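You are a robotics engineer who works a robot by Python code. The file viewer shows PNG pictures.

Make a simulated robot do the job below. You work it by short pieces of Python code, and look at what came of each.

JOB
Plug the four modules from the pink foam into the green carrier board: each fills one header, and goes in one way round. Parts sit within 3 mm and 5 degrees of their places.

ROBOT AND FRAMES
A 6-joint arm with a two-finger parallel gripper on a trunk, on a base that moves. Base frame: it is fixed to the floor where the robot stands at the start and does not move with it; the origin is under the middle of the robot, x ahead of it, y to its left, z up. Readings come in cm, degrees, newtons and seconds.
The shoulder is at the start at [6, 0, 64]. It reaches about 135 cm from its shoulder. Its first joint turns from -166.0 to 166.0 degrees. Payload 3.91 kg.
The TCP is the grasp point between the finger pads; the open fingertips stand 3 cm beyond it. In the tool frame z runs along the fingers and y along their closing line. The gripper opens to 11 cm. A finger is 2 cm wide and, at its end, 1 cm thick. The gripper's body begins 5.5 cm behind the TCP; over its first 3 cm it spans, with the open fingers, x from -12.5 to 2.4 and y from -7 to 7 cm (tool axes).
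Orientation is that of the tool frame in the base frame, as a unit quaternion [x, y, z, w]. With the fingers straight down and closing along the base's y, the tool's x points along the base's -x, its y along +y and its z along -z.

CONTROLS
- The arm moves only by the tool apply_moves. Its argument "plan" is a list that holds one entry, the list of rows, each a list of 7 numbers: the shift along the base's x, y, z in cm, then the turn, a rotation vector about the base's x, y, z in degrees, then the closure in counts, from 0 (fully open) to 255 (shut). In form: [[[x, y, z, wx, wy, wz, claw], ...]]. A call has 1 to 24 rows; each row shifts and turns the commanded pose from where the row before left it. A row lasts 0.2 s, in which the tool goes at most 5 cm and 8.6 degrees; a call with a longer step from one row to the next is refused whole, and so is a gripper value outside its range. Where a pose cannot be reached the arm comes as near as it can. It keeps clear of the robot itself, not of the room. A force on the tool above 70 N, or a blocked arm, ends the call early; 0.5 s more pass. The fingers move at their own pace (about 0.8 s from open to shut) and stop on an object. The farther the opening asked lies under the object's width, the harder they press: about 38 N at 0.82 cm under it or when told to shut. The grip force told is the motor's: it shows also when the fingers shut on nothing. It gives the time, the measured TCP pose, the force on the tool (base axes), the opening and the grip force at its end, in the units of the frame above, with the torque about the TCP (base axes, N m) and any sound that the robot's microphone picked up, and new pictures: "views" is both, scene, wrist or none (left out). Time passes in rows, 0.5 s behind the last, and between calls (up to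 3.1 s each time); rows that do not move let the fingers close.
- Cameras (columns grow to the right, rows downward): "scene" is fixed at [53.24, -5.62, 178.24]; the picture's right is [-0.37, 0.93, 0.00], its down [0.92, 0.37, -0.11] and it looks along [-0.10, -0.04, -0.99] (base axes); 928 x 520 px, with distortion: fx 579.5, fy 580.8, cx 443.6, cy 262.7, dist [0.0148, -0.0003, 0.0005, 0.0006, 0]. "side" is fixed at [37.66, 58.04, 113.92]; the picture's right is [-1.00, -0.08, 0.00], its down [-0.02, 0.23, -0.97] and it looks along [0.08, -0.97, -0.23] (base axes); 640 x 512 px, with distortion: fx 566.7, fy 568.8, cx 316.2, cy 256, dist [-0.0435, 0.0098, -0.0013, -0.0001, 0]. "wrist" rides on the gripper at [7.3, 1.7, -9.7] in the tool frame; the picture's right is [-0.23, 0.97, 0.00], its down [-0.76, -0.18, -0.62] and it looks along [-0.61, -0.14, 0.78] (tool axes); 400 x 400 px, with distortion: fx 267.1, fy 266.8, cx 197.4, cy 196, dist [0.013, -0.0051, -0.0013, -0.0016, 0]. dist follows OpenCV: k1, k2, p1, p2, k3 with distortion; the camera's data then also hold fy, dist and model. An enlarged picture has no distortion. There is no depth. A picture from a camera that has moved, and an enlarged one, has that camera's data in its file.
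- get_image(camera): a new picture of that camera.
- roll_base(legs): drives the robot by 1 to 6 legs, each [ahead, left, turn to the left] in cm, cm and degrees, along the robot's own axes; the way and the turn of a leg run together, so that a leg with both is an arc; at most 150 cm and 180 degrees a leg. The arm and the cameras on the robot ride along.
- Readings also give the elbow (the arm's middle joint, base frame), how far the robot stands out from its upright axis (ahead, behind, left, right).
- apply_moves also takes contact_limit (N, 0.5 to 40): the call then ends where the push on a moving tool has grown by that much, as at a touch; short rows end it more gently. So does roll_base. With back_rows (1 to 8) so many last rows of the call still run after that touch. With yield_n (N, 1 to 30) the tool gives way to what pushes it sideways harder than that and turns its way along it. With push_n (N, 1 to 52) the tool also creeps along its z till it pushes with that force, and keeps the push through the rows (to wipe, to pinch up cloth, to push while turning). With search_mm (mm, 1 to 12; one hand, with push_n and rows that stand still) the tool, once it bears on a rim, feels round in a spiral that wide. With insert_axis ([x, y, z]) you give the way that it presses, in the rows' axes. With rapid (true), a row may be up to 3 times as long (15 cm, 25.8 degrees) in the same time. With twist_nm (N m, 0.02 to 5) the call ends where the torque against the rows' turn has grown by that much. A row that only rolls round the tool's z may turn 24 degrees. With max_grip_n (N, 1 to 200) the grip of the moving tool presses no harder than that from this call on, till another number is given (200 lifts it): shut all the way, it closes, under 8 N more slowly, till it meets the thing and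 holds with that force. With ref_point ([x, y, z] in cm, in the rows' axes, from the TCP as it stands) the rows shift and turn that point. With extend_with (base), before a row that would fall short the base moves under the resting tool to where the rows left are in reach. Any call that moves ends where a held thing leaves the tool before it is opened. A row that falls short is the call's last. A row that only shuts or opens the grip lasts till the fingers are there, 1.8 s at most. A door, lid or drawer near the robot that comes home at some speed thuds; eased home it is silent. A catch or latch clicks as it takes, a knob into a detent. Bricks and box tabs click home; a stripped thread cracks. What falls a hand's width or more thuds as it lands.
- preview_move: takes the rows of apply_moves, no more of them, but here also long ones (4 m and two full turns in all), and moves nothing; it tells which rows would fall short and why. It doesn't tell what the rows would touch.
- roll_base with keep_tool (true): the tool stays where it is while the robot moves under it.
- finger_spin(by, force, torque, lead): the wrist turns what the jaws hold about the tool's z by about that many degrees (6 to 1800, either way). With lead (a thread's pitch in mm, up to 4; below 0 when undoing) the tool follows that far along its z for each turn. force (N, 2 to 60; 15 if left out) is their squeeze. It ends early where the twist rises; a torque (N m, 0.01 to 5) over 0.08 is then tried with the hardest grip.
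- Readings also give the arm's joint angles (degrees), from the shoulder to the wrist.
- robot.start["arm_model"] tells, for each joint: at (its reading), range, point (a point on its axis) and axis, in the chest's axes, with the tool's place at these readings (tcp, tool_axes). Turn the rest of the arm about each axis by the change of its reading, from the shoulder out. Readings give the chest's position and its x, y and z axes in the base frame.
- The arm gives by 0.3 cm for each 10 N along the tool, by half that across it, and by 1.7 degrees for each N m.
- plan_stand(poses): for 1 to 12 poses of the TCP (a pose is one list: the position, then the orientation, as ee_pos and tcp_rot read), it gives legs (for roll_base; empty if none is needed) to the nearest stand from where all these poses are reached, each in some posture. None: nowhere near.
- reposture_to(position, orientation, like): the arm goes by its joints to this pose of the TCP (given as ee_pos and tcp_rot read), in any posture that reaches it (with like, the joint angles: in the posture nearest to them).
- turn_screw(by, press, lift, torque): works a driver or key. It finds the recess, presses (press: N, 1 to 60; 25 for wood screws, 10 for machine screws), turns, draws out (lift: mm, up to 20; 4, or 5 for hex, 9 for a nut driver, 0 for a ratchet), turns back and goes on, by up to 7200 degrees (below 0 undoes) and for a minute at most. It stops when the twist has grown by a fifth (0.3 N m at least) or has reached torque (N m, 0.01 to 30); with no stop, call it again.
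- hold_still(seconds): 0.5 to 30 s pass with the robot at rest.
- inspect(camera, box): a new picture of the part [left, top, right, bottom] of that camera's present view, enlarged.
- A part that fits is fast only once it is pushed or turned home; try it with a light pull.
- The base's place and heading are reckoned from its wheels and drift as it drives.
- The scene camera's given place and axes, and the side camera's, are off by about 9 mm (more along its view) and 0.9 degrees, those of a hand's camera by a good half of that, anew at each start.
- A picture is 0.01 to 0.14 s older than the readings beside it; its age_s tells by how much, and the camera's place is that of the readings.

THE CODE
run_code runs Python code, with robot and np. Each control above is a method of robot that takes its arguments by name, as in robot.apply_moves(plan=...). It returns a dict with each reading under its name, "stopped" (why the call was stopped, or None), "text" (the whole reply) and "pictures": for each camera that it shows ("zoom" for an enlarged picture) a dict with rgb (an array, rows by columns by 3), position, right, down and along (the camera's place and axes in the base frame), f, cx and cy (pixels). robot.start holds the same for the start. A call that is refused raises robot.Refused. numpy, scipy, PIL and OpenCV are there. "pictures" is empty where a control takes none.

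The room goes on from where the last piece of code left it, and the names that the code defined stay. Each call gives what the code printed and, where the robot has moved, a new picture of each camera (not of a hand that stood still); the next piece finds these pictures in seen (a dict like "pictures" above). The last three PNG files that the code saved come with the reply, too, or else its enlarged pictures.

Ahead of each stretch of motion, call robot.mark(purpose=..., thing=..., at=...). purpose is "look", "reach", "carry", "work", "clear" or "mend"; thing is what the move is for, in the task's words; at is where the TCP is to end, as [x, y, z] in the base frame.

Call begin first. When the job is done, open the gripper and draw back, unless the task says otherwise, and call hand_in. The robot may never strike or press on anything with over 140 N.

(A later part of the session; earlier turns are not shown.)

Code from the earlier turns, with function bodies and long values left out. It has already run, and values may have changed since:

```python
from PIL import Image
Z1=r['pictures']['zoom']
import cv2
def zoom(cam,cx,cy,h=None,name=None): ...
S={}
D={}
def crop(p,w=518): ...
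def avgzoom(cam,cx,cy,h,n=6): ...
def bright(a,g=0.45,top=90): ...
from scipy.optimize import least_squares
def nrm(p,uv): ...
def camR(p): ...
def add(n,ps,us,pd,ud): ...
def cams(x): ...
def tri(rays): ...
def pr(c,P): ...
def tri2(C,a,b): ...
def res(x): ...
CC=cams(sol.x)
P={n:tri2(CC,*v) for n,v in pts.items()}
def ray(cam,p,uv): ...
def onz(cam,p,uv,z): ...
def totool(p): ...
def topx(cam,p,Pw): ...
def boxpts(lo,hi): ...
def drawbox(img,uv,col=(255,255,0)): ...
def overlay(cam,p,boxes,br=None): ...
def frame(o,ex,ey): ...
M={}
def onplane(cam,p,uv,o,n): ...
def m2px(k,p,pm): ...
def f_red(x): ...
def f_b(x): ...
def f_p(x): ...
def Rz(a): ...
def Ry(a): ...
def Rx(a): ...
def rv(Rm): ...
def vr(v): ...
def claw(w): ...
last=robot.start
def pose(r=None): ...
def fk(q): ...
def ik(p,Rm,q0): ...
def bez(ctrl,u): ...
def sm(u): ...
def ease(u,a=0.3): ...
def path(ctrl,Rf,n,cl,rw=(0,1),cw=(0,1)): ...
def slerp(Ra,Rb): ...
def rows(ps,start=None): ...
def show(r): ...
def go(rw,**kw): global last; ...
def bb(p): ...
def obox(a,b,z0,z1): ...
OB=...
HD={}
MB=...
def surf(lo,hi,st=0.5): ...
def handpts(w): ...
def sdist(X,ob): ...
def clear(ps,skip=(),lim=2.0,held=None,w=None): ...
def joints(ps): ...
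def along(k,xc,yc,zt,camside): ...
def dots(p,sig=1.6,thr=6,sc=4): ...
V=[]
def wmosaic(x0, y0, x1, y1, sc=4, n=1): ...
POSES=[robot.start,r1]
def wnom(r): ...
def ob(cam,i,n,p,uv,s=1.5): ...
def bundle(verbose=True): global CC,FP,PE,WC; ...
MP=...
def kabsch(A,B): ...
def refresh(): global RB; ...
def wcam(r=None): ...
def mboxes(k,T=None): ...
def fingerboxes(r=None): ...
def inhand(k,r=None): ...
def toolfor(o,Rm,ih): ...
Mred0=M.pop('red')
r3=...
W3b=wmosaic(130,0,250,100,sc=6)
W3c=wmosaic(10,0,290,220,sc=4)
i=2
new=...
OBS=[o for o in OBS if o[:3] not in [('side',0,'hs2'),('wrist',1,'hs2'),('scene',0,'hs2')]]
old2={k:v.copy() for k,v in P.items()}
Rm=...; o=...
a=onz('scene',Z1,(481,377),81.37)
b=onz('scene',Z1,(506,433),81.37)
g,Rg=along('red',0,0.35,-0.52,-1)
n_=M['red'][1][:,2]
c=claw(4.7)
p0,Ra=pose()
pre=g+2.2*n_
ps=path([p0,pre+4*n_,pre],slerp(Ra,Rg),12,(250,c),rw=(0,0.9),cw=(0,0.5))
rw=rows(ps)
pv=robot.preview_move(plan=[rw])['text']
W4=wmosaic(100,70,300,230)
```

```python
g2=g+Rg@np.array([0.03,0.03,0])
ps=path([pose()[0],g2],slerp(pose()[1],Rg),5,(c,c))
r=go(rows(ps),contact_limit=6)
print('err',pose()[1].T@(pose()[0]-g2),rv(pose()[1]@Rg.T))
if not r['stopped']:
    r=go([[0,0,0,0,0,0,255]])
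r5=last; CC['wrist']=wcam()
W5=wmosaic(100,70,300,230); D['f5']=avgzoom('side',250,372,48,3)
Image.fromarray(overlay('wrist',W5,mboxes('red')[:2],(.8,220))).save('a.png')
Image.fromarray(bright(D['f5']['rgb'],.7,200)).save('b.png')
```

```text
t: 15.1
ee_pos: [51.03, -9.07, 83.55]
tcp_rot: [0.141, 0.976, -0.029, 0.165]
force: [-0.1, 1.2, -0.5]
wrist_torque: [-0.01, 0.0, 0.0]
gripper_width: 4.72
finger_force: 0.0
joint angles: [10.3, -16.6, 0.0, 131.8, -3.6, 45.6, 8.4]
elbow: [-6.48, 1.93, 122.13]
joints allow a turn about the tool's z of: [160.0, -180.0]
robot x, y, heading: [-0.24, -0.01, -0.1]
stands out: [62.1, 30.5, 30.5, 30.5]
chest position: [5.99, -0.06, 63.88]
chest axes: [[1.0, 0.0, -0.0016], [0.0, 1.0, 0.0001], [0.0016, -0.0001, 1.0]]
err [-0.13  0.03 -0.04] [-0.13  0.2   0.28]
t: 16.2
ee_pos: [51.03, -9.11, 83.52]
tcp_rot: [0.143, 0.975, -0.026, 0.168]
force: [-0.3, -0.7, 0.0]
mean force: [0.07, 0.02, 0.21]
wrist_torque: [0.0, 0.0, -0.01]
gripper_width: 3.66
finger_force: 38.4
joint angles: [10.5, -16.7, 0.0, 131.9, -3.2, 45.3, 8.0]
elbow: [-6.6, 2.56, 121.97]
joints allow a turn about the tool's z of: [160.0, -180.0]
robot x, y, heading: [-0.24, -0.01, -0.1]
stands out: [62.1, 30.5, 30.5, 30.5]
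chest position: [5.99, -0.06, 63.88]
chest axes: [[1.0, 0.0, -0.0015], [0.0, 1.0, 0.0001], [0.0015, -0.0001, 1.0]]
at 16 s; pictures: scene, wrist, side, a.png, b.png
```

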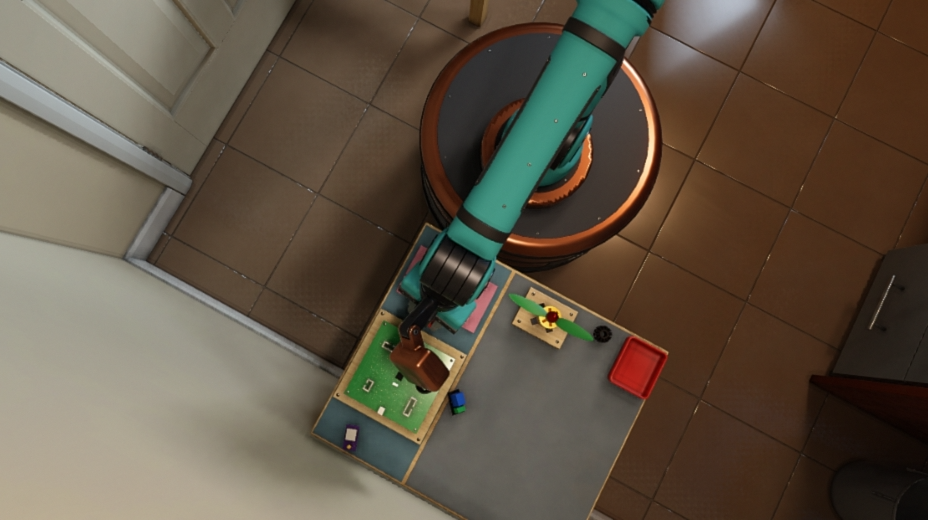

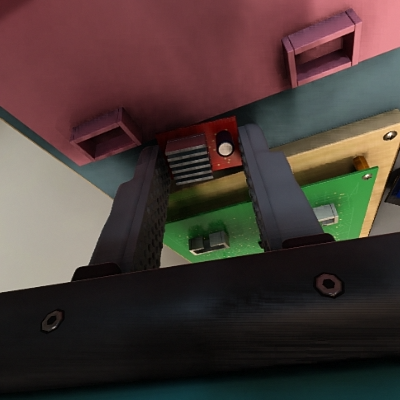

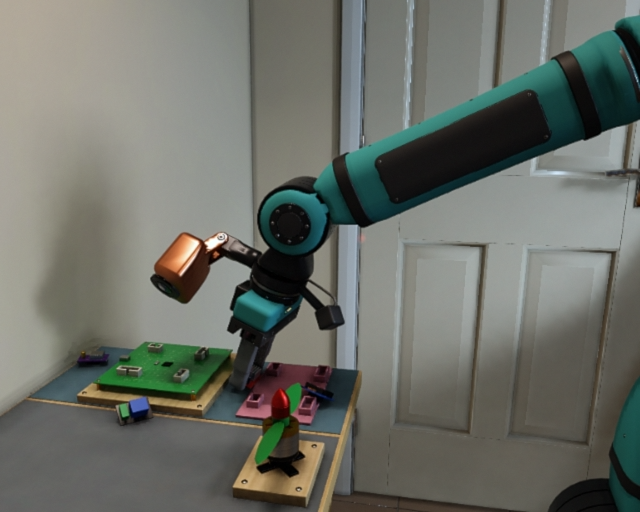

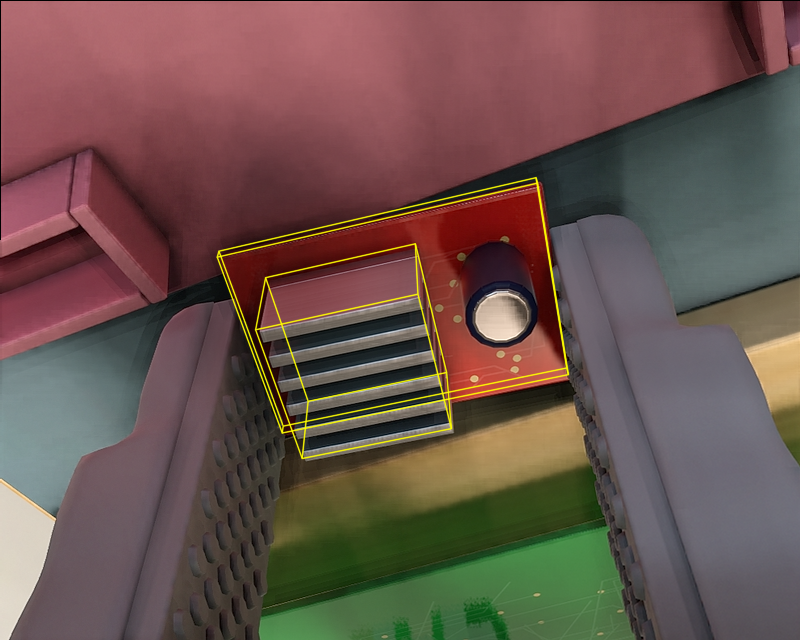

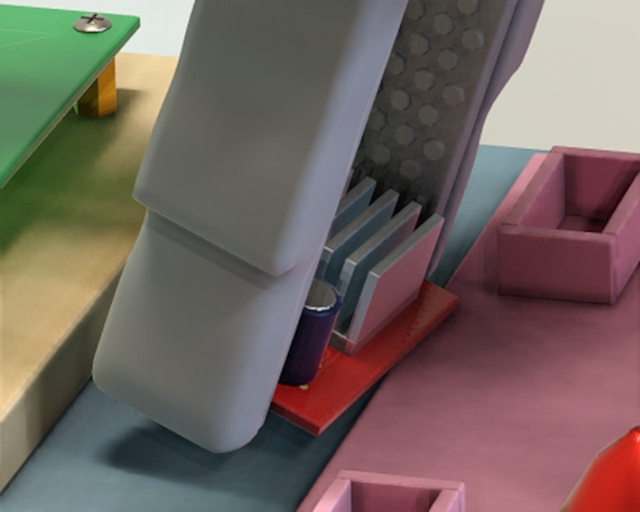

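```python
IH=inhand('red'); print(IH[0],rv(IH[1]))
Mred1=M.pop('red')
tg,Rt=toolfor(HD['D'][0]+[0,0,0.91+0.5],HD['D'][1],IH)
p0,Ra=pose()
ps=path([p0,p0+[-0.8,0,6.5],p0+[3,0,7],tg+[0,0,3.5],tg],slerp(Ra,Rt),20,(255,255),rw=(0.12,0.97))
rw=rows(ps); print(np.abs(np.array(rw)).max(0)); joints(ps); clear(ps,held=('red',*IH),w=3.75)
pv=robot.preview_move(plan=[rw])['text']; print(pv)
if 'every row' in pv:
    robot.mark(purpose='carry',thing='red module',at=[float(v) for v in tg])
    r6=go(rw); print('err',pose()[0]-tg,rv(pose()[1]@Rt.T))
    W6=wmosaic(90,20,330,240); Image.fromarray(bright(W6['rgb'],.9,230)).save('a.png')
    D['f6']=avgzoom('side',128,362,50,3); Image.fromarray(bright(D['f6']['rgb'],.7,200)).save('b.png')
```

```text
[ 0.46 -0.03  2.49] [-127.23  127.2     0.45]
[  1.44   0.35   1.19   0.86   1.38   7.26 255.  ]
q end [  5.44   3.13   0.   108.04   0.16  69.11 -88.54] min [  5.44 -17.09   0.   107.91  -3.19  45.31 -88.54] max [ 11.2    3.13   0.   131.76   3.86  69.2    8.18] step [0.68 1.91 0.   2.14 1.49 2.32 7.94] elbow [ 13.81  -0.79 122.93]
[(0.13, ('held', 'table'), 0), (0.15, ('held', 'foam'), 0), (0.42, ('fingers', 'table'), 0), (0.46, ('fingers', 'foam'), 0), (0.5, ('held', 'hD'), 19), (0.53, ('held', 'pock3'), 1), (0.66, ('fingers', 'wood'), 0), (0.7, ('fingers', 'pock3'), 0), (0.95, ('fingers', 'hD'), 19), (1.16, ('held', 'wood'), 0), (1.45, ('held', 'board'), 19), (1.83, ('fingers', 'board'), 19)]
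every row is in reach
t: 20.7
ee_pos: [66.14, -5.79, 86.91]
tcp_rot: [-0.663, 0.748, 0.002, -0.001]
force: [-0.1, -0.2, 0.8]
wrist_torque: [-0.02, -0.03, 0.03]
gripper_width: 3.66
finger_force: 38.2
joint angles: [5.5, 2.7, 0.0, 108.3, 0.2, 69.1, -88.6]
elbow: [13.29, -0.7, 122.99]
joints allow a turn about the tool's z of: [260.0, -80.0]
robot x, y, heading: [-0.24, -0.01, -0.1]
stands out: [72.0, 30.5, 30.5, 30.5]
chest position: [6.18, -0.01, 63.92]
chest axes: [[1.0, 0.0, -0.0032], [0.0, 1.0, 0.0002], [0.0032, -0.0002, 1.0]]
err [-0.05 -0.07 -0.09] [-0.08 -0.01  0.06]
at 21 s; pictures: scene, wrist, side, a.png, b.png
```

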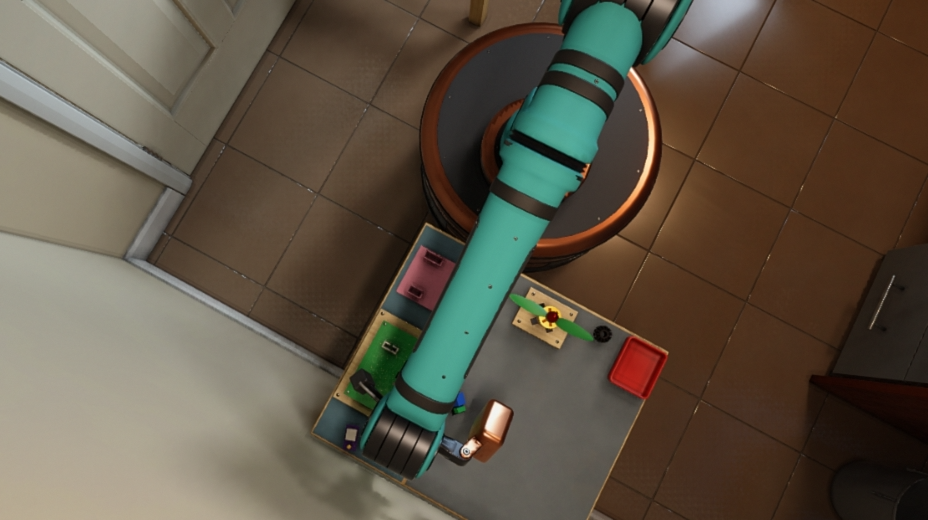

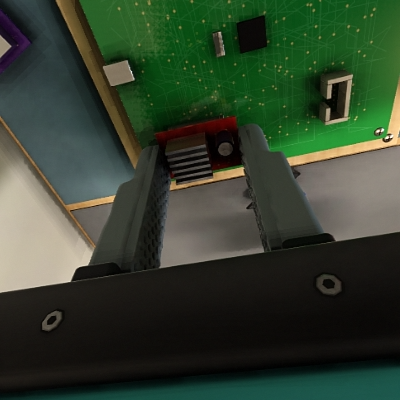

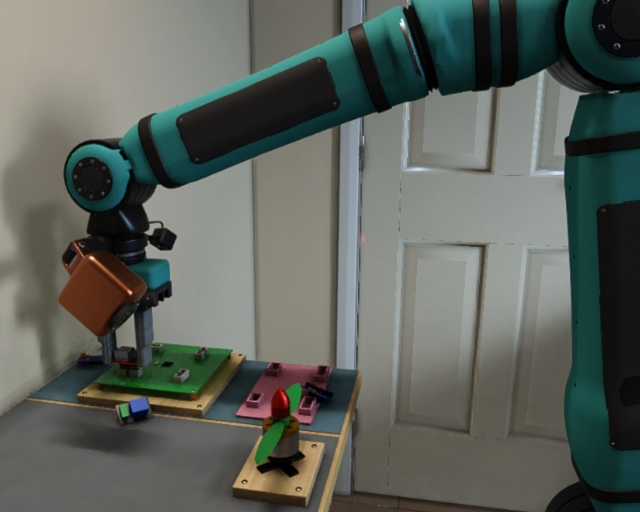

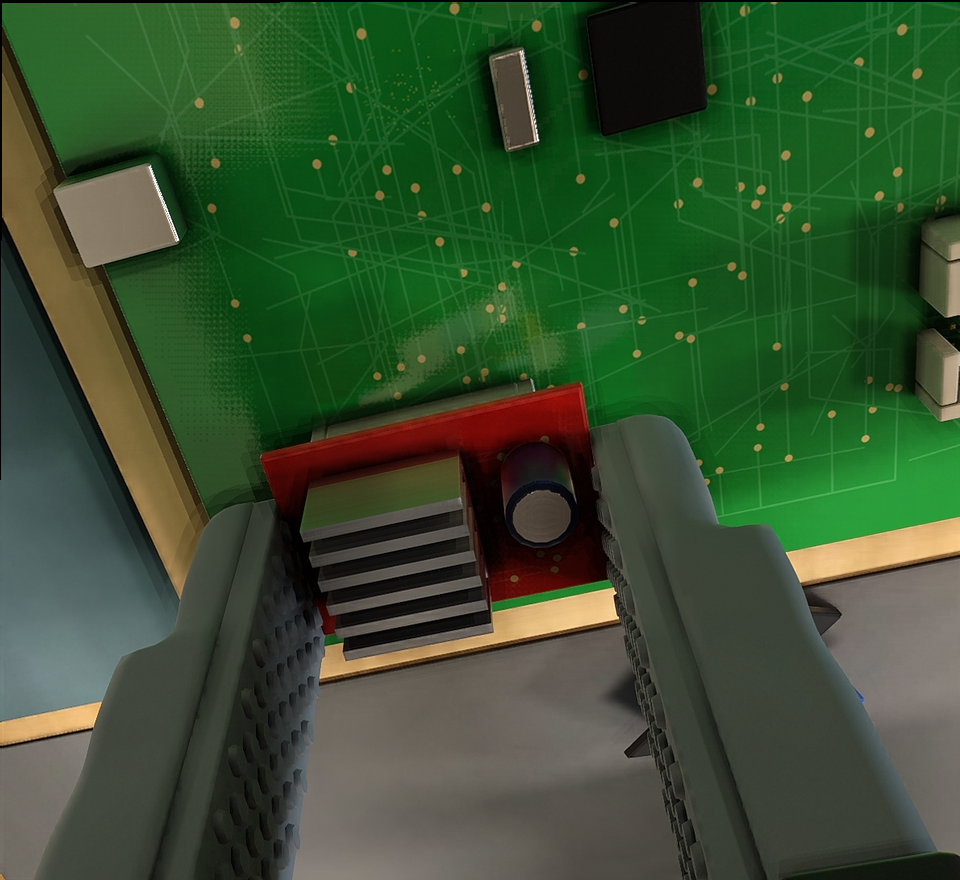

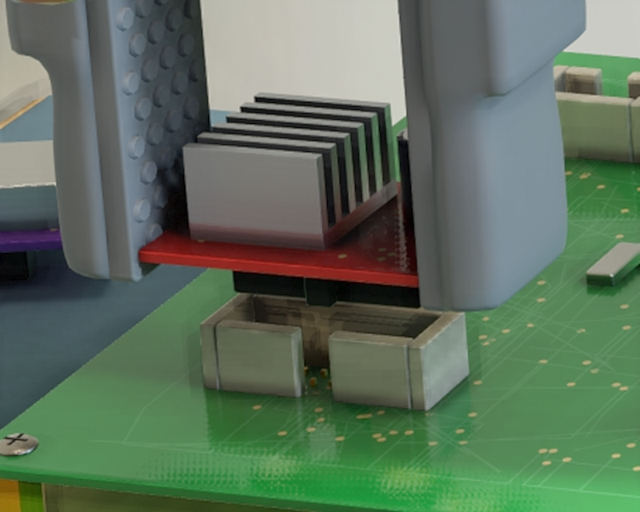

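```python
from scipy.spatial import cKDTree
def viamap(z):
    X=np.array([onz('scene',S[k],(x,y),z) for k,x,y,w in V]); T=cKDTree(X); used=set(); out=[]
    for i in range(len(X)):
        if i in used: continue
        js=T.query_ball_point(X[i],0.04); used|=set(js); out.append(X[js].mean(0))
    out=np.array(out); d=cKDTree(out).query(out,2)[0][:,1]
    return out[d>0.2]
def ppx(c,p,X): return pr(c,X)*p['f']+np.array([p['cx'],p['cy']])
# board height from the side camera's view of the vias
ds=[(D[k],dots(D[k],1.2,4,6)) for k in ['t1','t2']]
for z in np.arange(82.08,82.24,0.02):
    VM=viamap(z); e=[]
    for p,d in ds:
        uv=ppx(CC['side'],p,VM); dist,j=cKDTree(d[:,:2]).query(uv); m=dist<3; e+=list(d[j[m],:2]-uv[m])
    e=np.array(e); print(round(z,2),len(e),np.median(e,0),e.std(0))
```

```text
82.08 20 [ 0.84 -0.44] [1.71 1.2 ]
82.1 21 [0.86 0.26] [1.65 1.27]
82.12 17 [0.8  0.65] [1.59 1.05]
82.14 19 [0.67 0.92] [1.63 1.56]
82.16 278 [-0.72 -2.54] [0.31 0.6 ]
82.18 294 [-0.75 -1.74] [0.21 0.37]
82.2 294 [-0.78 -0.93] [0.21 0.33]
82.22 293 [-0.81 -0.12] [0.2  0.32]
at 21 s; pictures: none, as the robot has not moved
```

```python
ZV=82.22; VM=viamap(ZV)
def pnp(c0,p,d,tols=(14,6,2.5),rotonly=False,prior=(0.3,0.6),verbose=True):
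    x=np.zeros(6)
    def cam(x): return (c0[0]+x[:3],vr(x[3:])@c0[1])
    T=cKDTree(d[:,:2])
    for it,tol in enumerate(tols):
        uv=ppx(cam(x),p,VM); dist,j=T.query(uv); m=dist<tol
        s=least_squares(lambda x:np.r_[((ppx(cam(x),p,VM[m])-d[j[m],:2])/0.7).ravel(),x[:3]/(1e-3 if rotonly else prior[0]),x[3:]/prior[1]],x,loss='cauchy' if it==0 else 'soft_l1',f_scale=tol/3); x=s.x
    e=ppx(cam(x),p,VM[m])-d[j[m],:2]
    if verbose: print('pnp',m.sum(),'of',len(d),'rms',e.std(0),'shift',x)
    return cam(x)
CC['side']=pnp(CC['side'],ds[0][0],ds[0][1],tols=(3,2),rotonly=True)
def wfix(r,Wp):
    d=dots(Wp,2.6,8,2.5); return pnp(wcam(r),Wp,d)
CC['wrist']=wfix(r6,W6)
def fitmod(T0,obs,prior=(0.3,2.0)):
    def Tm(x): return (T0[0]+x[:3],vr(x[3:])@T0[1])
    def f(x):
        o,Rm=Tm(x); return np.r_[np.concatenate([(topx(c,p,o+Rm@np.array(pm,float))-uv)/1.2 for c,p,pm,uv in obs]),x[:3]/prior[0],x[3:]/prior[1]]
    s=least_squares(f,np.zeros(6),loss='soft_l1'); print('res px',(s.fun[:-6]*1.2).reshape(-1,2).round(1).tolist()); return Tm(s.x)
def held(r=None):
    t,Rm=pose(r); return (t+Rm@IH[0],Rm@IH[1])
def rel(T,h):
    o,Rm,_=HD[h]; print('plug bottom in header frame',(Rm.T@(T[0]+T[1]@[0,0,-.91]-o)).round(3),'turn',rv(Rm.T@T[1]))
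ob6=[('wrist',W6,(-1.89,-1.285,0),(583,388)),('wrist',W6,(1.89,-1.285,0),(262,459)),('wrist',W6,(1.42,-.9,1.25),(299,531)),('wrist',W6,(-.4,-.9,1.25),(461,499)),('wrist',W6,(-.4,.89,1.25),(493,632)),('wrist',W6,(1.42,.89,1.25),(346,660)),('wrist',W6,(-1.17,-.4,1.14),(541,516)),
 ('side',D['f6'],(1.89,1.285,0),(139,251)),('side',D['f6'],(1.42,.89,1.25),(184,146)),('side',D['f6'],(-.4,.89,1.25),(322,155)),('side',D['f6'],(-.4,-.9,1.25),(390,103)),('side',D['f6'],(1.42,-.9,1.25),(255,93))]
rel(held(),'D'); T=fitmod(held(),ob6); rel(T,'D')
def hbox(h):
    o,Rm,L=HD[h]; return [boxpts([-L/2,-.55,-.88],[L/2,.55,0])@Rm.T+o]
def up(p,s,box=None):
    q=dict(p); a=p['rgb'].astype(np.float32); x0=y0=0
    if box: x0,y0,x1,y1=box; a=a[y0:y1,x0:x1]
    q['rgb']=np.clip(cv2.resize(a,None,fx=s,fy=s,interpolation=cv2.INTER_CUBIC),0,255); q['f']=p['f']*s; q['cx']=(p['cx']-x0+.5)*s-.5; q['cy']=(p['cy']-y0+.5)*s-.5; return q
Image.fromarray(overlay('wrist',up(W6,2,(220,340,680,700)),mboxes('red',T)[:2]+hbox('D'),(.7,200))).save('a.png')
q=up(D['f6'],2.5,(110,70,500,430))
Image.fromarray(overlay('side',q,mboxes('red',T)[:2]+mboxes('red',T)[3:]+hbox('D'),(.7,200))).save('b.png')
Image.fromarray(bright(q['rgb'],.6,160)).save('c.png')
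```

```text
pnp 143 of 432 rms [0.16 0.29] shift [ 0.   -0.    0.    0.02 -0.04 -0.03]
pnp 71 of 119 rms [0.29 0.31] shift [-0.06  0.06 -0.06  0.24 -0.05 -0.13]
plug bottom in header frame [-0.04 -0.08  0.41] turn [-0.08 -0.02  0.06]
res px [[-0.2, -1.2], [0.7, 0.3], [-0.2, 0.4], [-0.2, -2.3], [1.7, 0.1], [-0.6, 0.8], [-1.4, 1.8], [0.6, -0.2], [-1.0, 0.1], [-3.6, 0.9], [1.2, -0.5], [3.8, 0.2]]
plug bottom in header frame [-0.16  0.08  0.42] turn [1.01 1.03 0.16]
at 21 s; pictures: a.png, b.png, c.png
```

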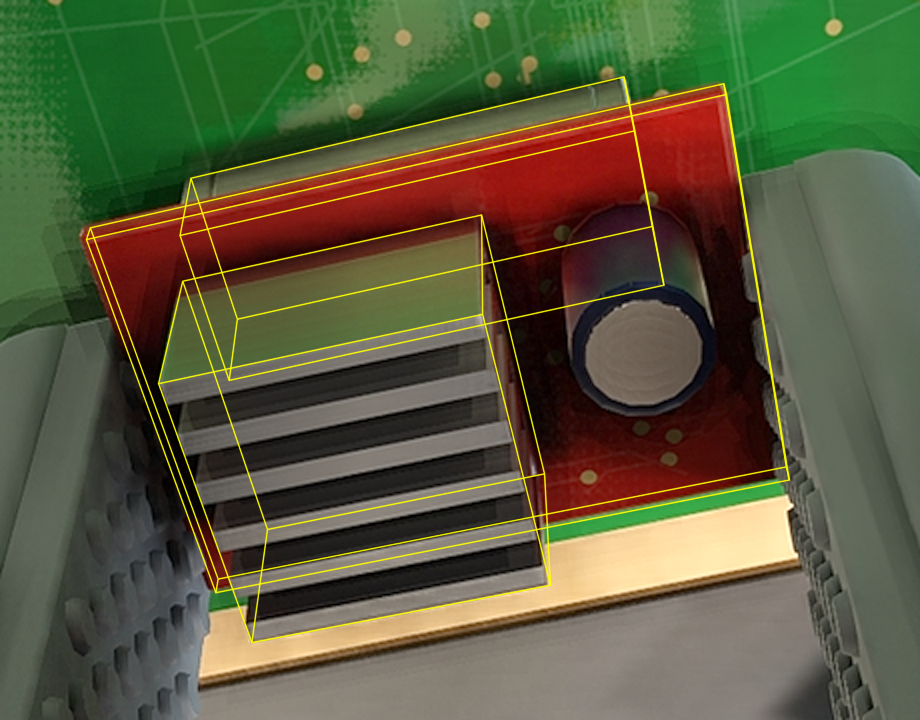

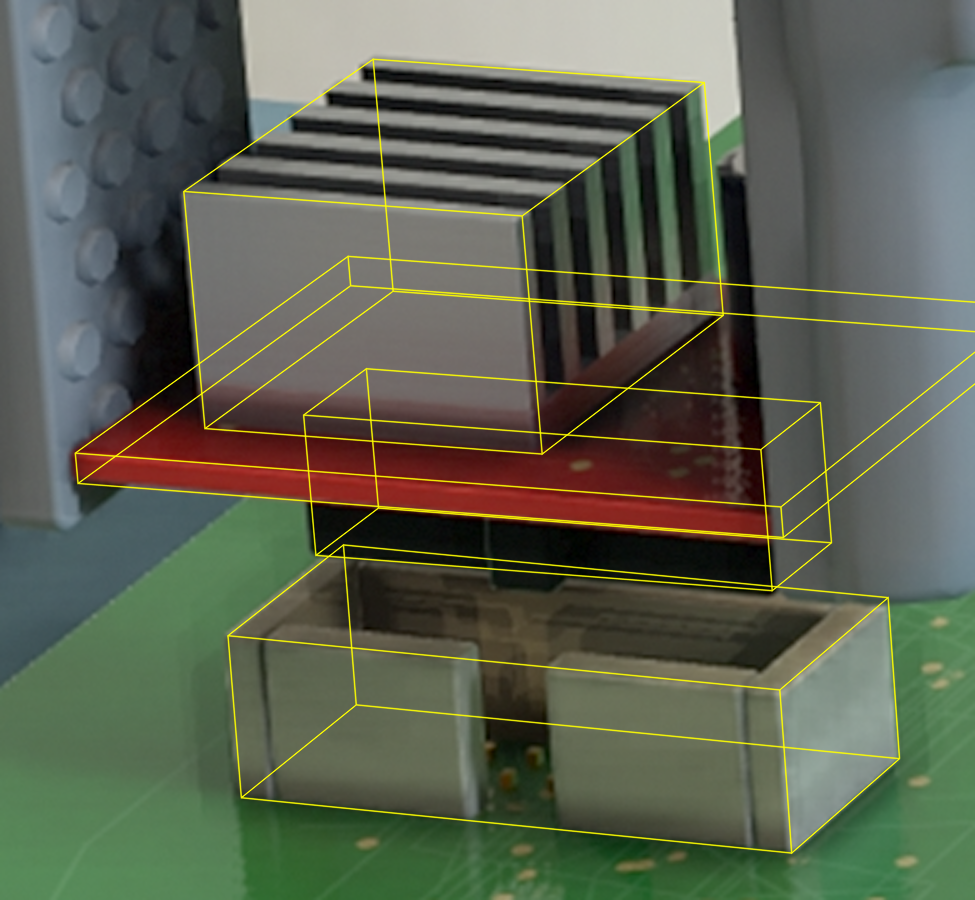

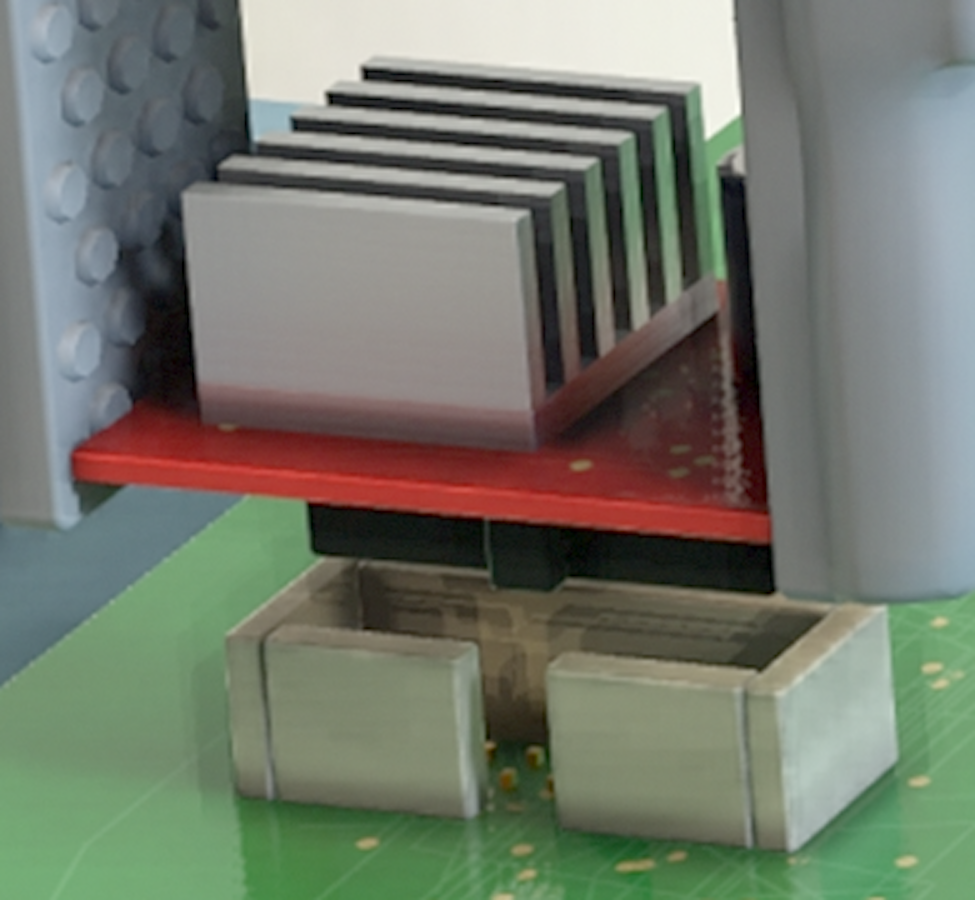

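```python
def hs_obs(Wp,Dp,w,d,e=0.0):
    return []
def f(x):
    o=T[0]+x[:3];Rm=vr(x[3:6])@T[1]; x0,x1,yb,h,a,b,nw,nd,zb=x[6:]
    L=[('wrist',W6,(-1.89,-1.285,0),(583,388)),('wrist',W6,(1.89,-1.285,0),(261,459)),('wrist',W6,(x1,-yb,h),(299,531)),('wrist',W6,(x0,-yb,h),(461,498)),('wrist',W6,(x0,yb,h),(493,632)),('wrist',W6,(x1,yb,h),(346,660)),('wrist',W6,(-1.17,-.4,1.14),(541,516)),
     ('side',D['f6'],(1.89,1.285,0),(139,251)),('side',D['f6'],(x1,yb,h),(183,147)),('side',D['f6'],(x0,yb,h),(317,156)),('side',D['f6'],(x0,-yb,h),(390,103)),('side',D['f6'],(x1,-yb,h),(258,93)),('side',D['f6'],(x1,yb,0),(191,239)),('side',D['f6'],(x0,yb,0),(324,249)),('side',D['f6'],(x0,-yb,0),(398,194)),
     ('side',D['f6'],(a,b,zb),(234,291)),('side',D['f6'],(nw,b+nd,zb),(306.5,304.3)),('side',D['f6'],(-nw,b+nd,zb),(331,306)),('side',D['f6'],(-nw,b,zb),(337,301.5))]
    return np.r_[np.concatenate([(topx(c,p,o+Rm@np.array(pm,float))-uv) for c,p,pm,uv in L]),(x[6:]-[-.39,1.41,.89,1.25,1.25,.3,.17,.15,-.91])/[.02,.02,.02,.02,.05,.03,.1,.1,.03]]
s=least_squares(f,np.r_[np.zeros(6),-.39,1.41,.89,1.25,1.25,.3,.17,.15,-.91],loss='soft_l1'); print(s.x[6:].round(3),s.fun.round(1))
T=(T[0]+s.x[:3],vr(s.x[3:6])@T[1]); rel(T,'D')
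t,Rm=pose(); IH=(Rm.T@(T[0]-t),Rm.T@T[1])
def step(h,zb,n,frac=1.0,off=(0,0),**kw):
    tg,Rt=toolfor(HD[h][0]+HD[h][1]@np.array([off[0],off[1],0.91+zb]),vr((1-frac)*rv(held()[1]@HD[h][1].T))@HD[h][1],IH)
    ps=path([pose()[0],tg],slerp(pose()[1],Rt),n,(255,255)); rw=rows(ps); print('sum',np.array(rw).sum(0)[:6])
    r=go(rw,**kw); print('err',pose()[0]-tg,rv(pose()[1]@Rt.T)); return r
r7=step('D',0.14,3,frac=0.8)
W7=wmosaic(110,30,310,200); D['f7']=avgzoom('side',128,362,50,3); CC['wrist']=wfix(r7,W7)
rel(held(),'D')
Image.fromarray(overlay('wrist',up(W7,2,(140,300,600,660)),mboxes('red',held())[:2]+hbox('D'),(.7,200))).save('a.png')
q=up(D['f7'],2.5,(110,70,500,430))
Image.fromarray(overlay('side',q,mboxes('red',held())[:2]+mboxes('red',held())[3:]+hbox('D'),(.7,200))).save('b.png')
Image.fromarray(bright(q['rgb'],.6,160)).save('c.png')
```

```text
[-0.39  1.42  0.89  1.23  1.25  0.32  0.16  0.17 -0.93] [-0.2 -0.5  0.9  0.   0.2  0.6 -0.8 -0.3  0.2  0.1 -1.1  0.2 -1.4  2.7  0.2 -1.8 -0.  -0.8 -0.   0.7  0.1 -0.1  1.  -0.   0.3  0.4  0.8  1.3 -0.5  0.6 -0.
  0.9  0.1 -0.3 -0.3  0.   0.6 -0.9  0.   0.3  0.  -0.9  0.   0.7 -0.1  0.2 -0.7]
plug bottom in header frame [-0.15  0.07  0.43] turn [ 0.72  0.83 -0.14]
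sum [ 0.1  -0.05 -0.29 -0.65 -0.59  0.11]
t: 21.6
ee_pos: [66.21, -5.75, 86.76]
tcp_rot: [-0.663, 0.749, -0.005, 0.001]
force: [0.1, 0.3, -0.1]
wrist_torque: [0.01, 0.01, -0.01]
gripper_width: 3.66
finger_force: 38.4
joint angles: [5.3, 2.6, 0.0, 108.7, -0.4, 68.0, -88.2]
elbow: [13.36, -0.79, 122.98]
joints allow a turn about the tool's z of: [260.0, -80.0]
robot x, y, heading: [-0.24, -0.01, -0.1]
stands out: [72.1, 30.5, 30.5, 30.5]
chest position: [6.19, -0.01, 63.92]
chest axes: [[1.0, 0.0, -0.0032], [0.0, 1.0, 0.0002], [0.0032, -0.0002, 1.0]]
err [-0.03  0.09  0.14] [ 0.2  -0.11 -0.19]
pnp 55 of 88 rms [0.33 0.31] shift [ 0.02  0.03 -0.18  0.1  -0.05 -0.04]
plug bottom in header frame [-0.04  0.1   0.28] turn [ 0.36  0.08 -0.21]
at 22 s; pictures: scene, wrist, side, a.png, b.png, c.png
```

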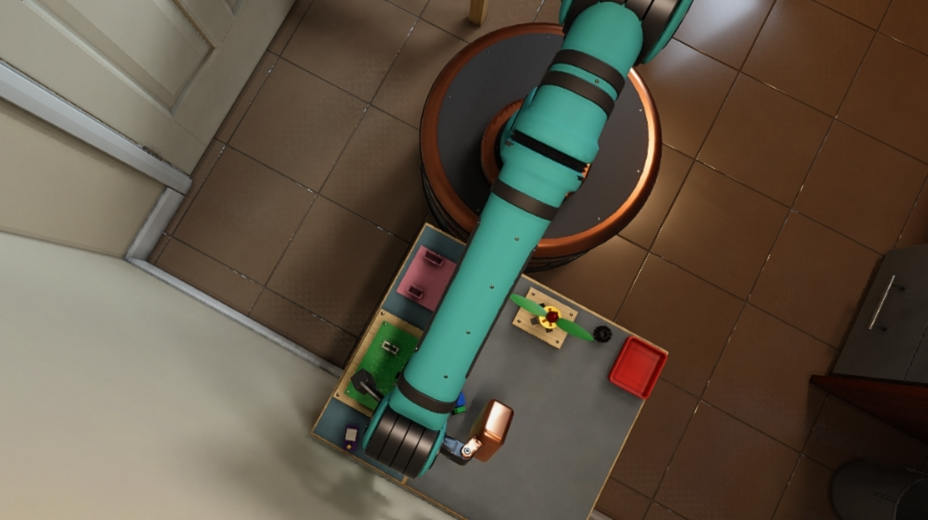

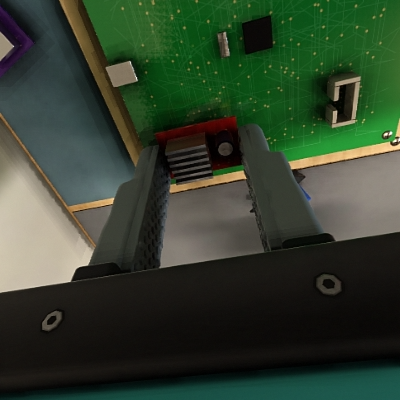

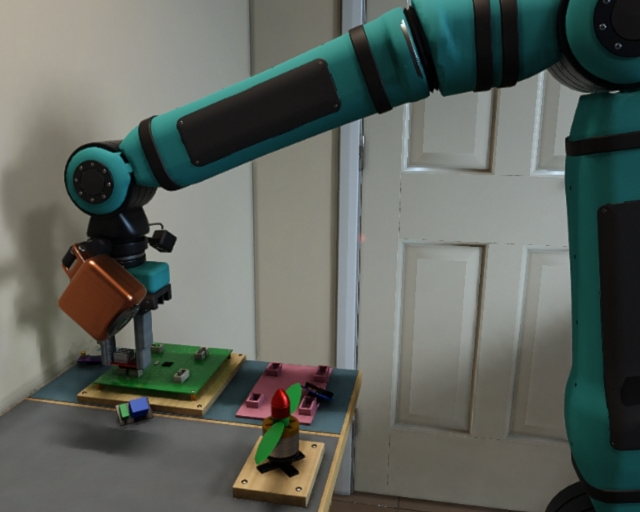

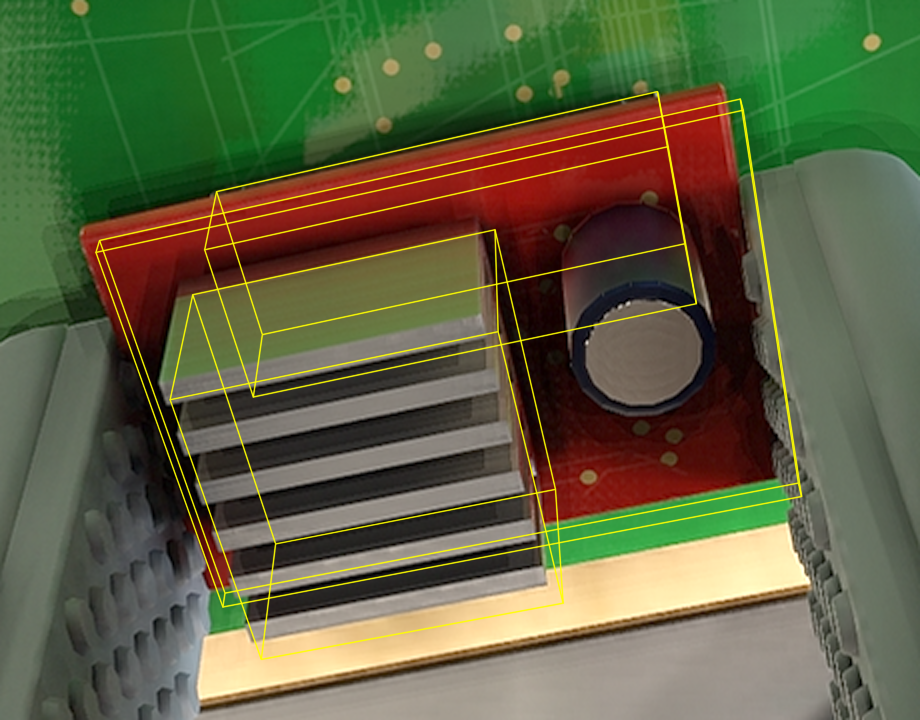

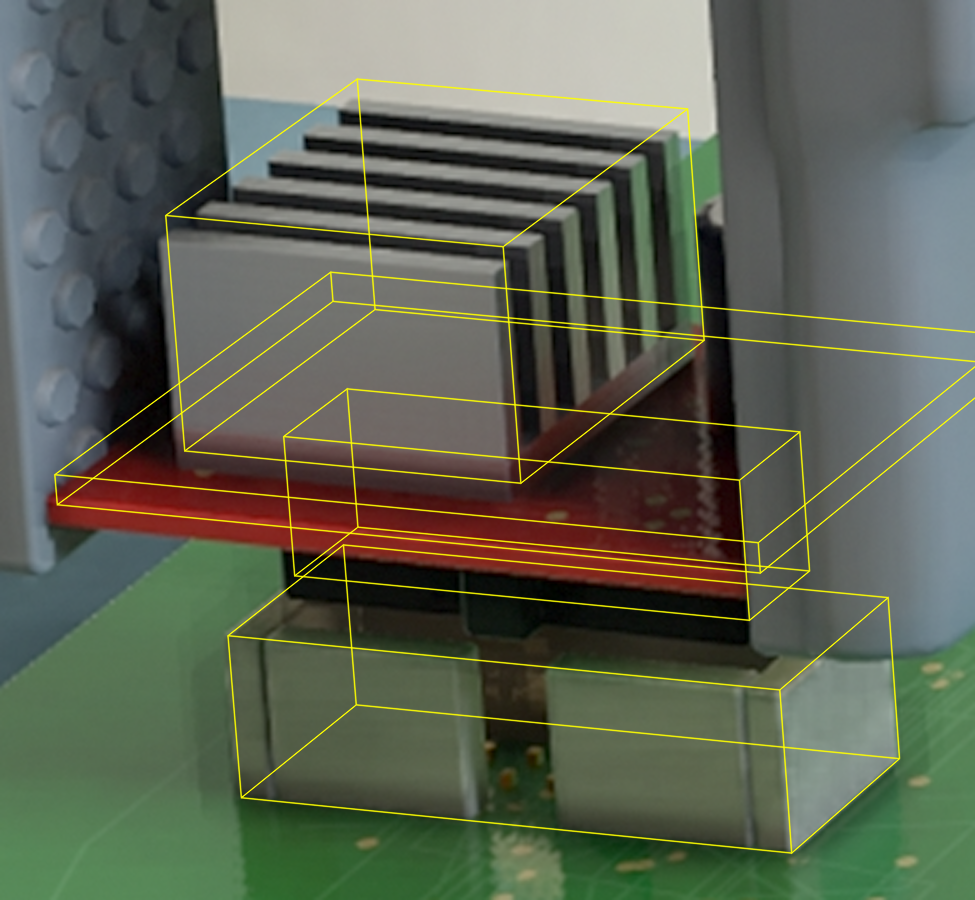

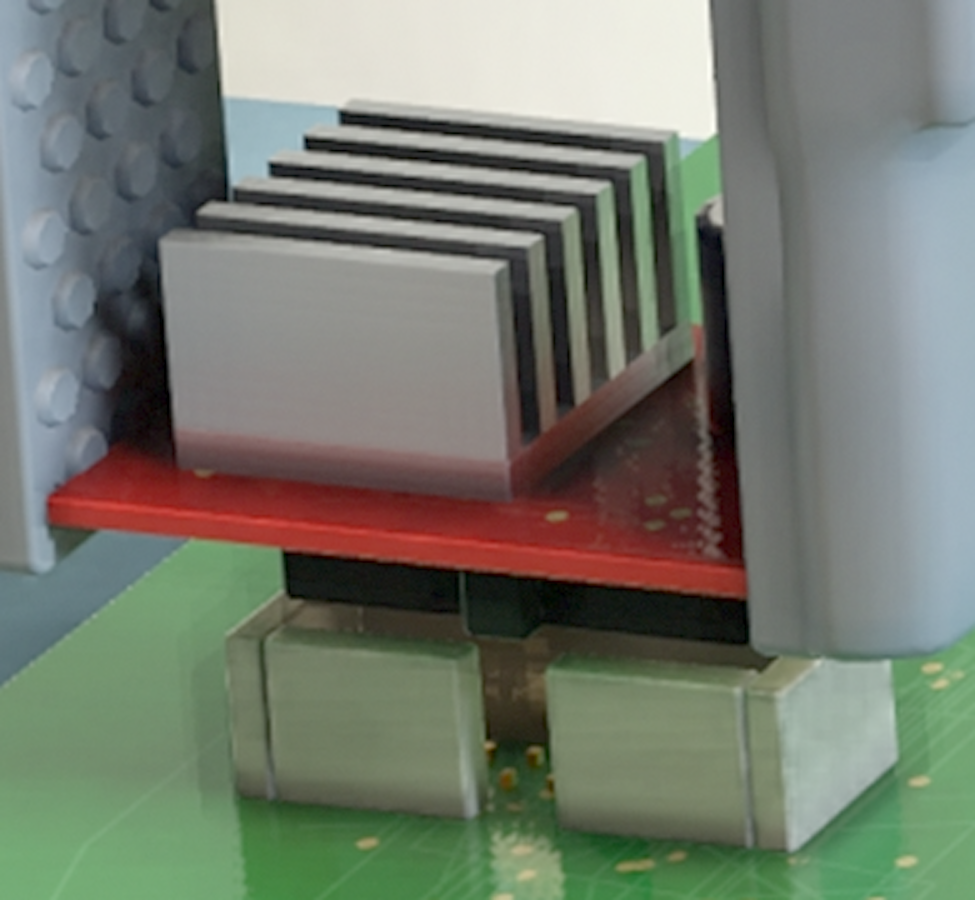

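```python
c6=wfix(r6,W6); CM=(c6[1].T@(T[0]-c6[0]),c6[1].T@T[1])
def heldv(c=None):
    c=c or CC['wrist']; return (c[0]+c[1]@CM[0],c[1]@CM[1])
T7=heldv(); rel(T7,'D')
MB['red'][1]=([-.39,-.89,0],[1.42,.89,1.23]); MB['red'][3]=([-1.25,-.32,-.93],[1.25,.32,-.16])
q=up(D['f7'],2.5,(110,70,500,430))
Image.fromarray(overlay('side',q,mboxes('red',T7)[:2]+mboxes('red',T7)[3:]+hbox('D'),(.7,200))).save('b.png')
```

```text
pnp 71 of 119 rms [0.29 0.31] shift [-0.06  0.06 -0.06  0.24 -0.05 -0.13]
plug bottom in header frame [0.03 0.05 0.15] turn [ 0.23  0.07 -0.13]
at 22 s; pictures: b.png
```

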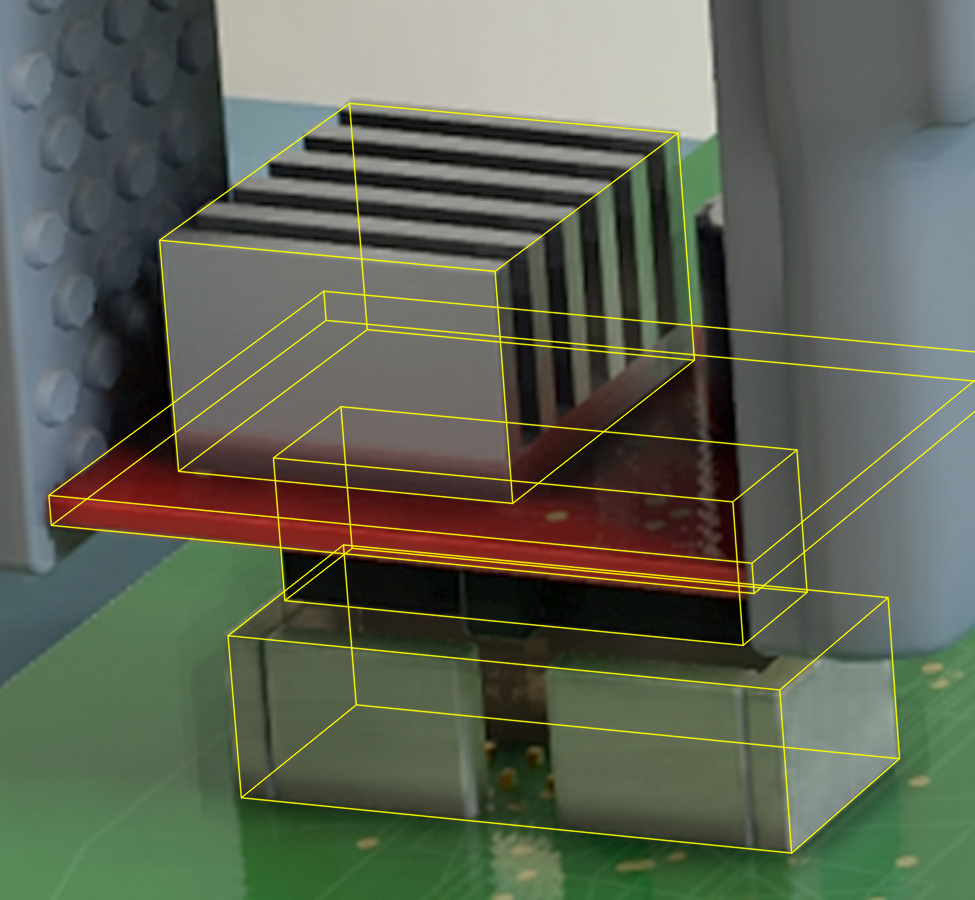

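```python
def lat(T,h):
    o,Rm,_=HD[h]; d=o-(T[0]+T[1]@[0,0,-.92]); d[2]=0; return d
d=lat(T7,'D'); print(d)
robot.mark(purpose='work',thing='red module',at=[float(v) for v in pose()[0]+d+[0,0,-0.9]])
rw=[[float(d[0]),float(d[1]),-0.02,0,0,0,255]]+[[0,0,-0.13,0,0,0,255]]*6
r8=go(rw,contact_limit=7)
W8=wmosaic(110,30,310,200); D['f8']=avgzoom('side',128,364,50,3); CC['wrist']=wfix(r8,W8)
T8=heldv(); rel(T8,'D')
q=up(D['f8'],2.5,(110,70,500,430))
Image.fromarray(overlay('side',q,mboxes('red',T8)[:2]+hbox('D'),(.7,200))).save('b.png')
```

```text
[-0.04 -0.05  0.  ]
t: 23.6
ee_pos: [66.18, -5.84, 86.27]
tcp_rot: [-0.663, 0.749, -0.004, 0.002]
force: [0.5, 1.9, -0.3]
wrist_torque: [0.03, -0.04, 0.0]
gripper_width: 3.66
finger_force: 38.3
joint angles: [5.4, 2.7, 0.0, 109.0, -0.2, 67.6, -88.3]
elbow: [13.16, -0.64, 123.2]
joints allow a turn about the tool's z of: [260.0, -80.0]
robot x, y, heading: [-0.24, -0.01, -0.1]
stands out: [72.0, 30.5, 30.5, 30.5]
chest position: [6.19, 0.0, 63.92]
chest axes: [[1.0, 0.0, -0.0032], [0.0, 1.0, 0.0], [0.0032, 0.0, 1.0]]
stopped in row 7: the force on the tool changed by as much as was asked; the commanded pose now lies on the row's line, as far along as the tool got
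pnp 53 of 88 rms [0.37 0.3 ] shift [-0.02  0.08 -0.05  0.03 -0.   -0.03]
plug bottom in header frame [-0.04 -0.   -0.23] turn [ 0.31  0.11 -0.11]
at 24 s; pictures: scene, wrist, side, b.png
```

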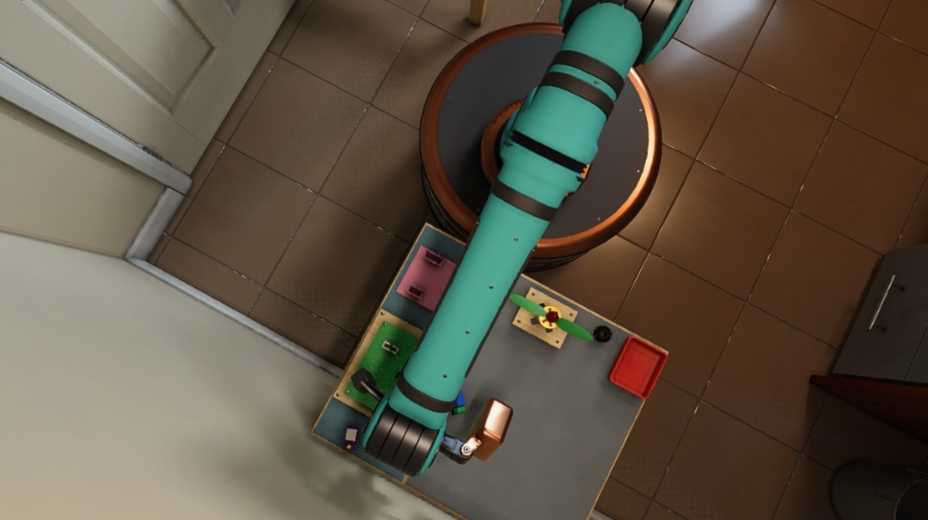

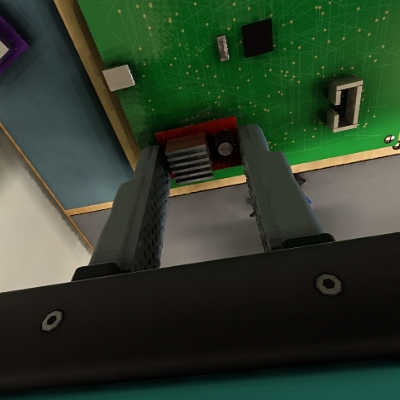

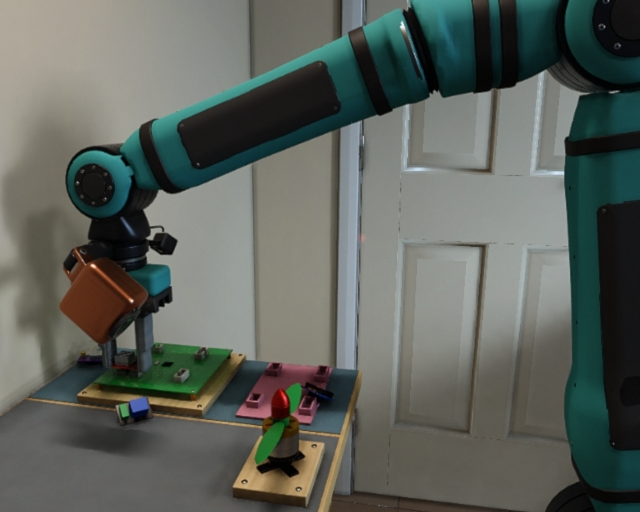

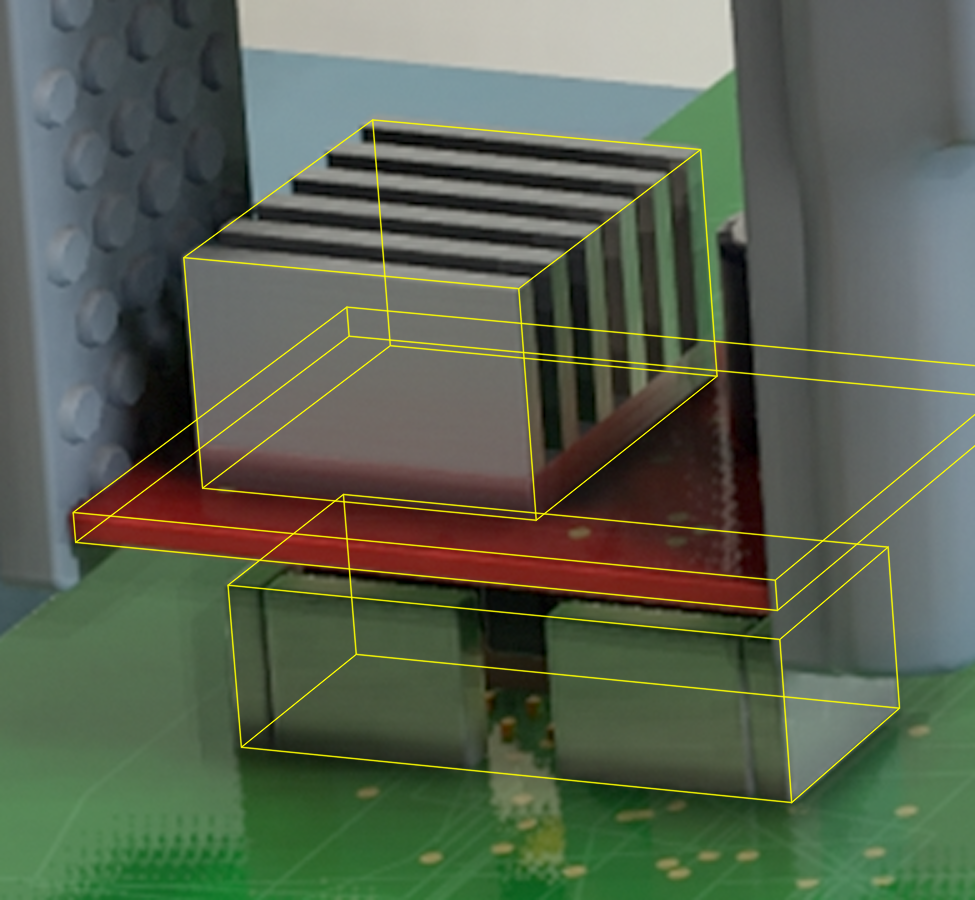

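```python
r9=go([[0,0,0,0,0,0,255]]*6,push_n=24)
W9=wmosaic(110,30,310,200); D['f9']=avgzoom('side',128,364,50,3); CC['wrist']=wfix(r9,W9)
T9=heldv(); rel(T9,'D')
q=up(D['f9'],2.5,(110,70,500,430))
Image.fromarray(overlay('side',q,mboxes('red',T9)[:2]+hbox('D'),(.7,200))).save('b.png')
Image.fromarray(bright(q['rgb'],.6,160)).save('c.png')
```

```text
t: 25.0
ee_pos: [66.29, -5.69, 85.65]
tcp_rot: [-0.663, 0.749, -0.006, 0.002]
force: [0.3, 1.4, 21.3]
mean force: [0.69, 2.31, 12.92]
wrist_torque: [0.0, 0.11, 0.0]
gripper_width: 3.66
finger_force: 37.8
joint angles: [5.4, 3.0, 0.0, 109.4, -0.3, 67.0, -88.2]
elbow: [13.61, -0.56, 122.9]
joints allow a turn about the tool's z of: [260.0, -80.0]
robot x, y, heading: [-0.24, -0.01, -0.1]
stands out: [72.0, 30.5, 30.5, 30.5]
chest position: [6.22, 0.08, 64.1]
chest axes: [[1.0, 0.0, -0.0019], [0.0, 1.0, -0.0001], [0.0019, 0.0001, 1.0]]
heard: snap
pnp 54 of 93 rms [0.44 0.43] shift [-0.12 -0.09  0.03  0.18  0.02 -0.06]
plug bottom in header frame [-0.03 -0.   -0.75] turn [ 0.3  -0.02 -0.14]
at 25 s; pictures: scene, wrist, side, b.png, c.png
```

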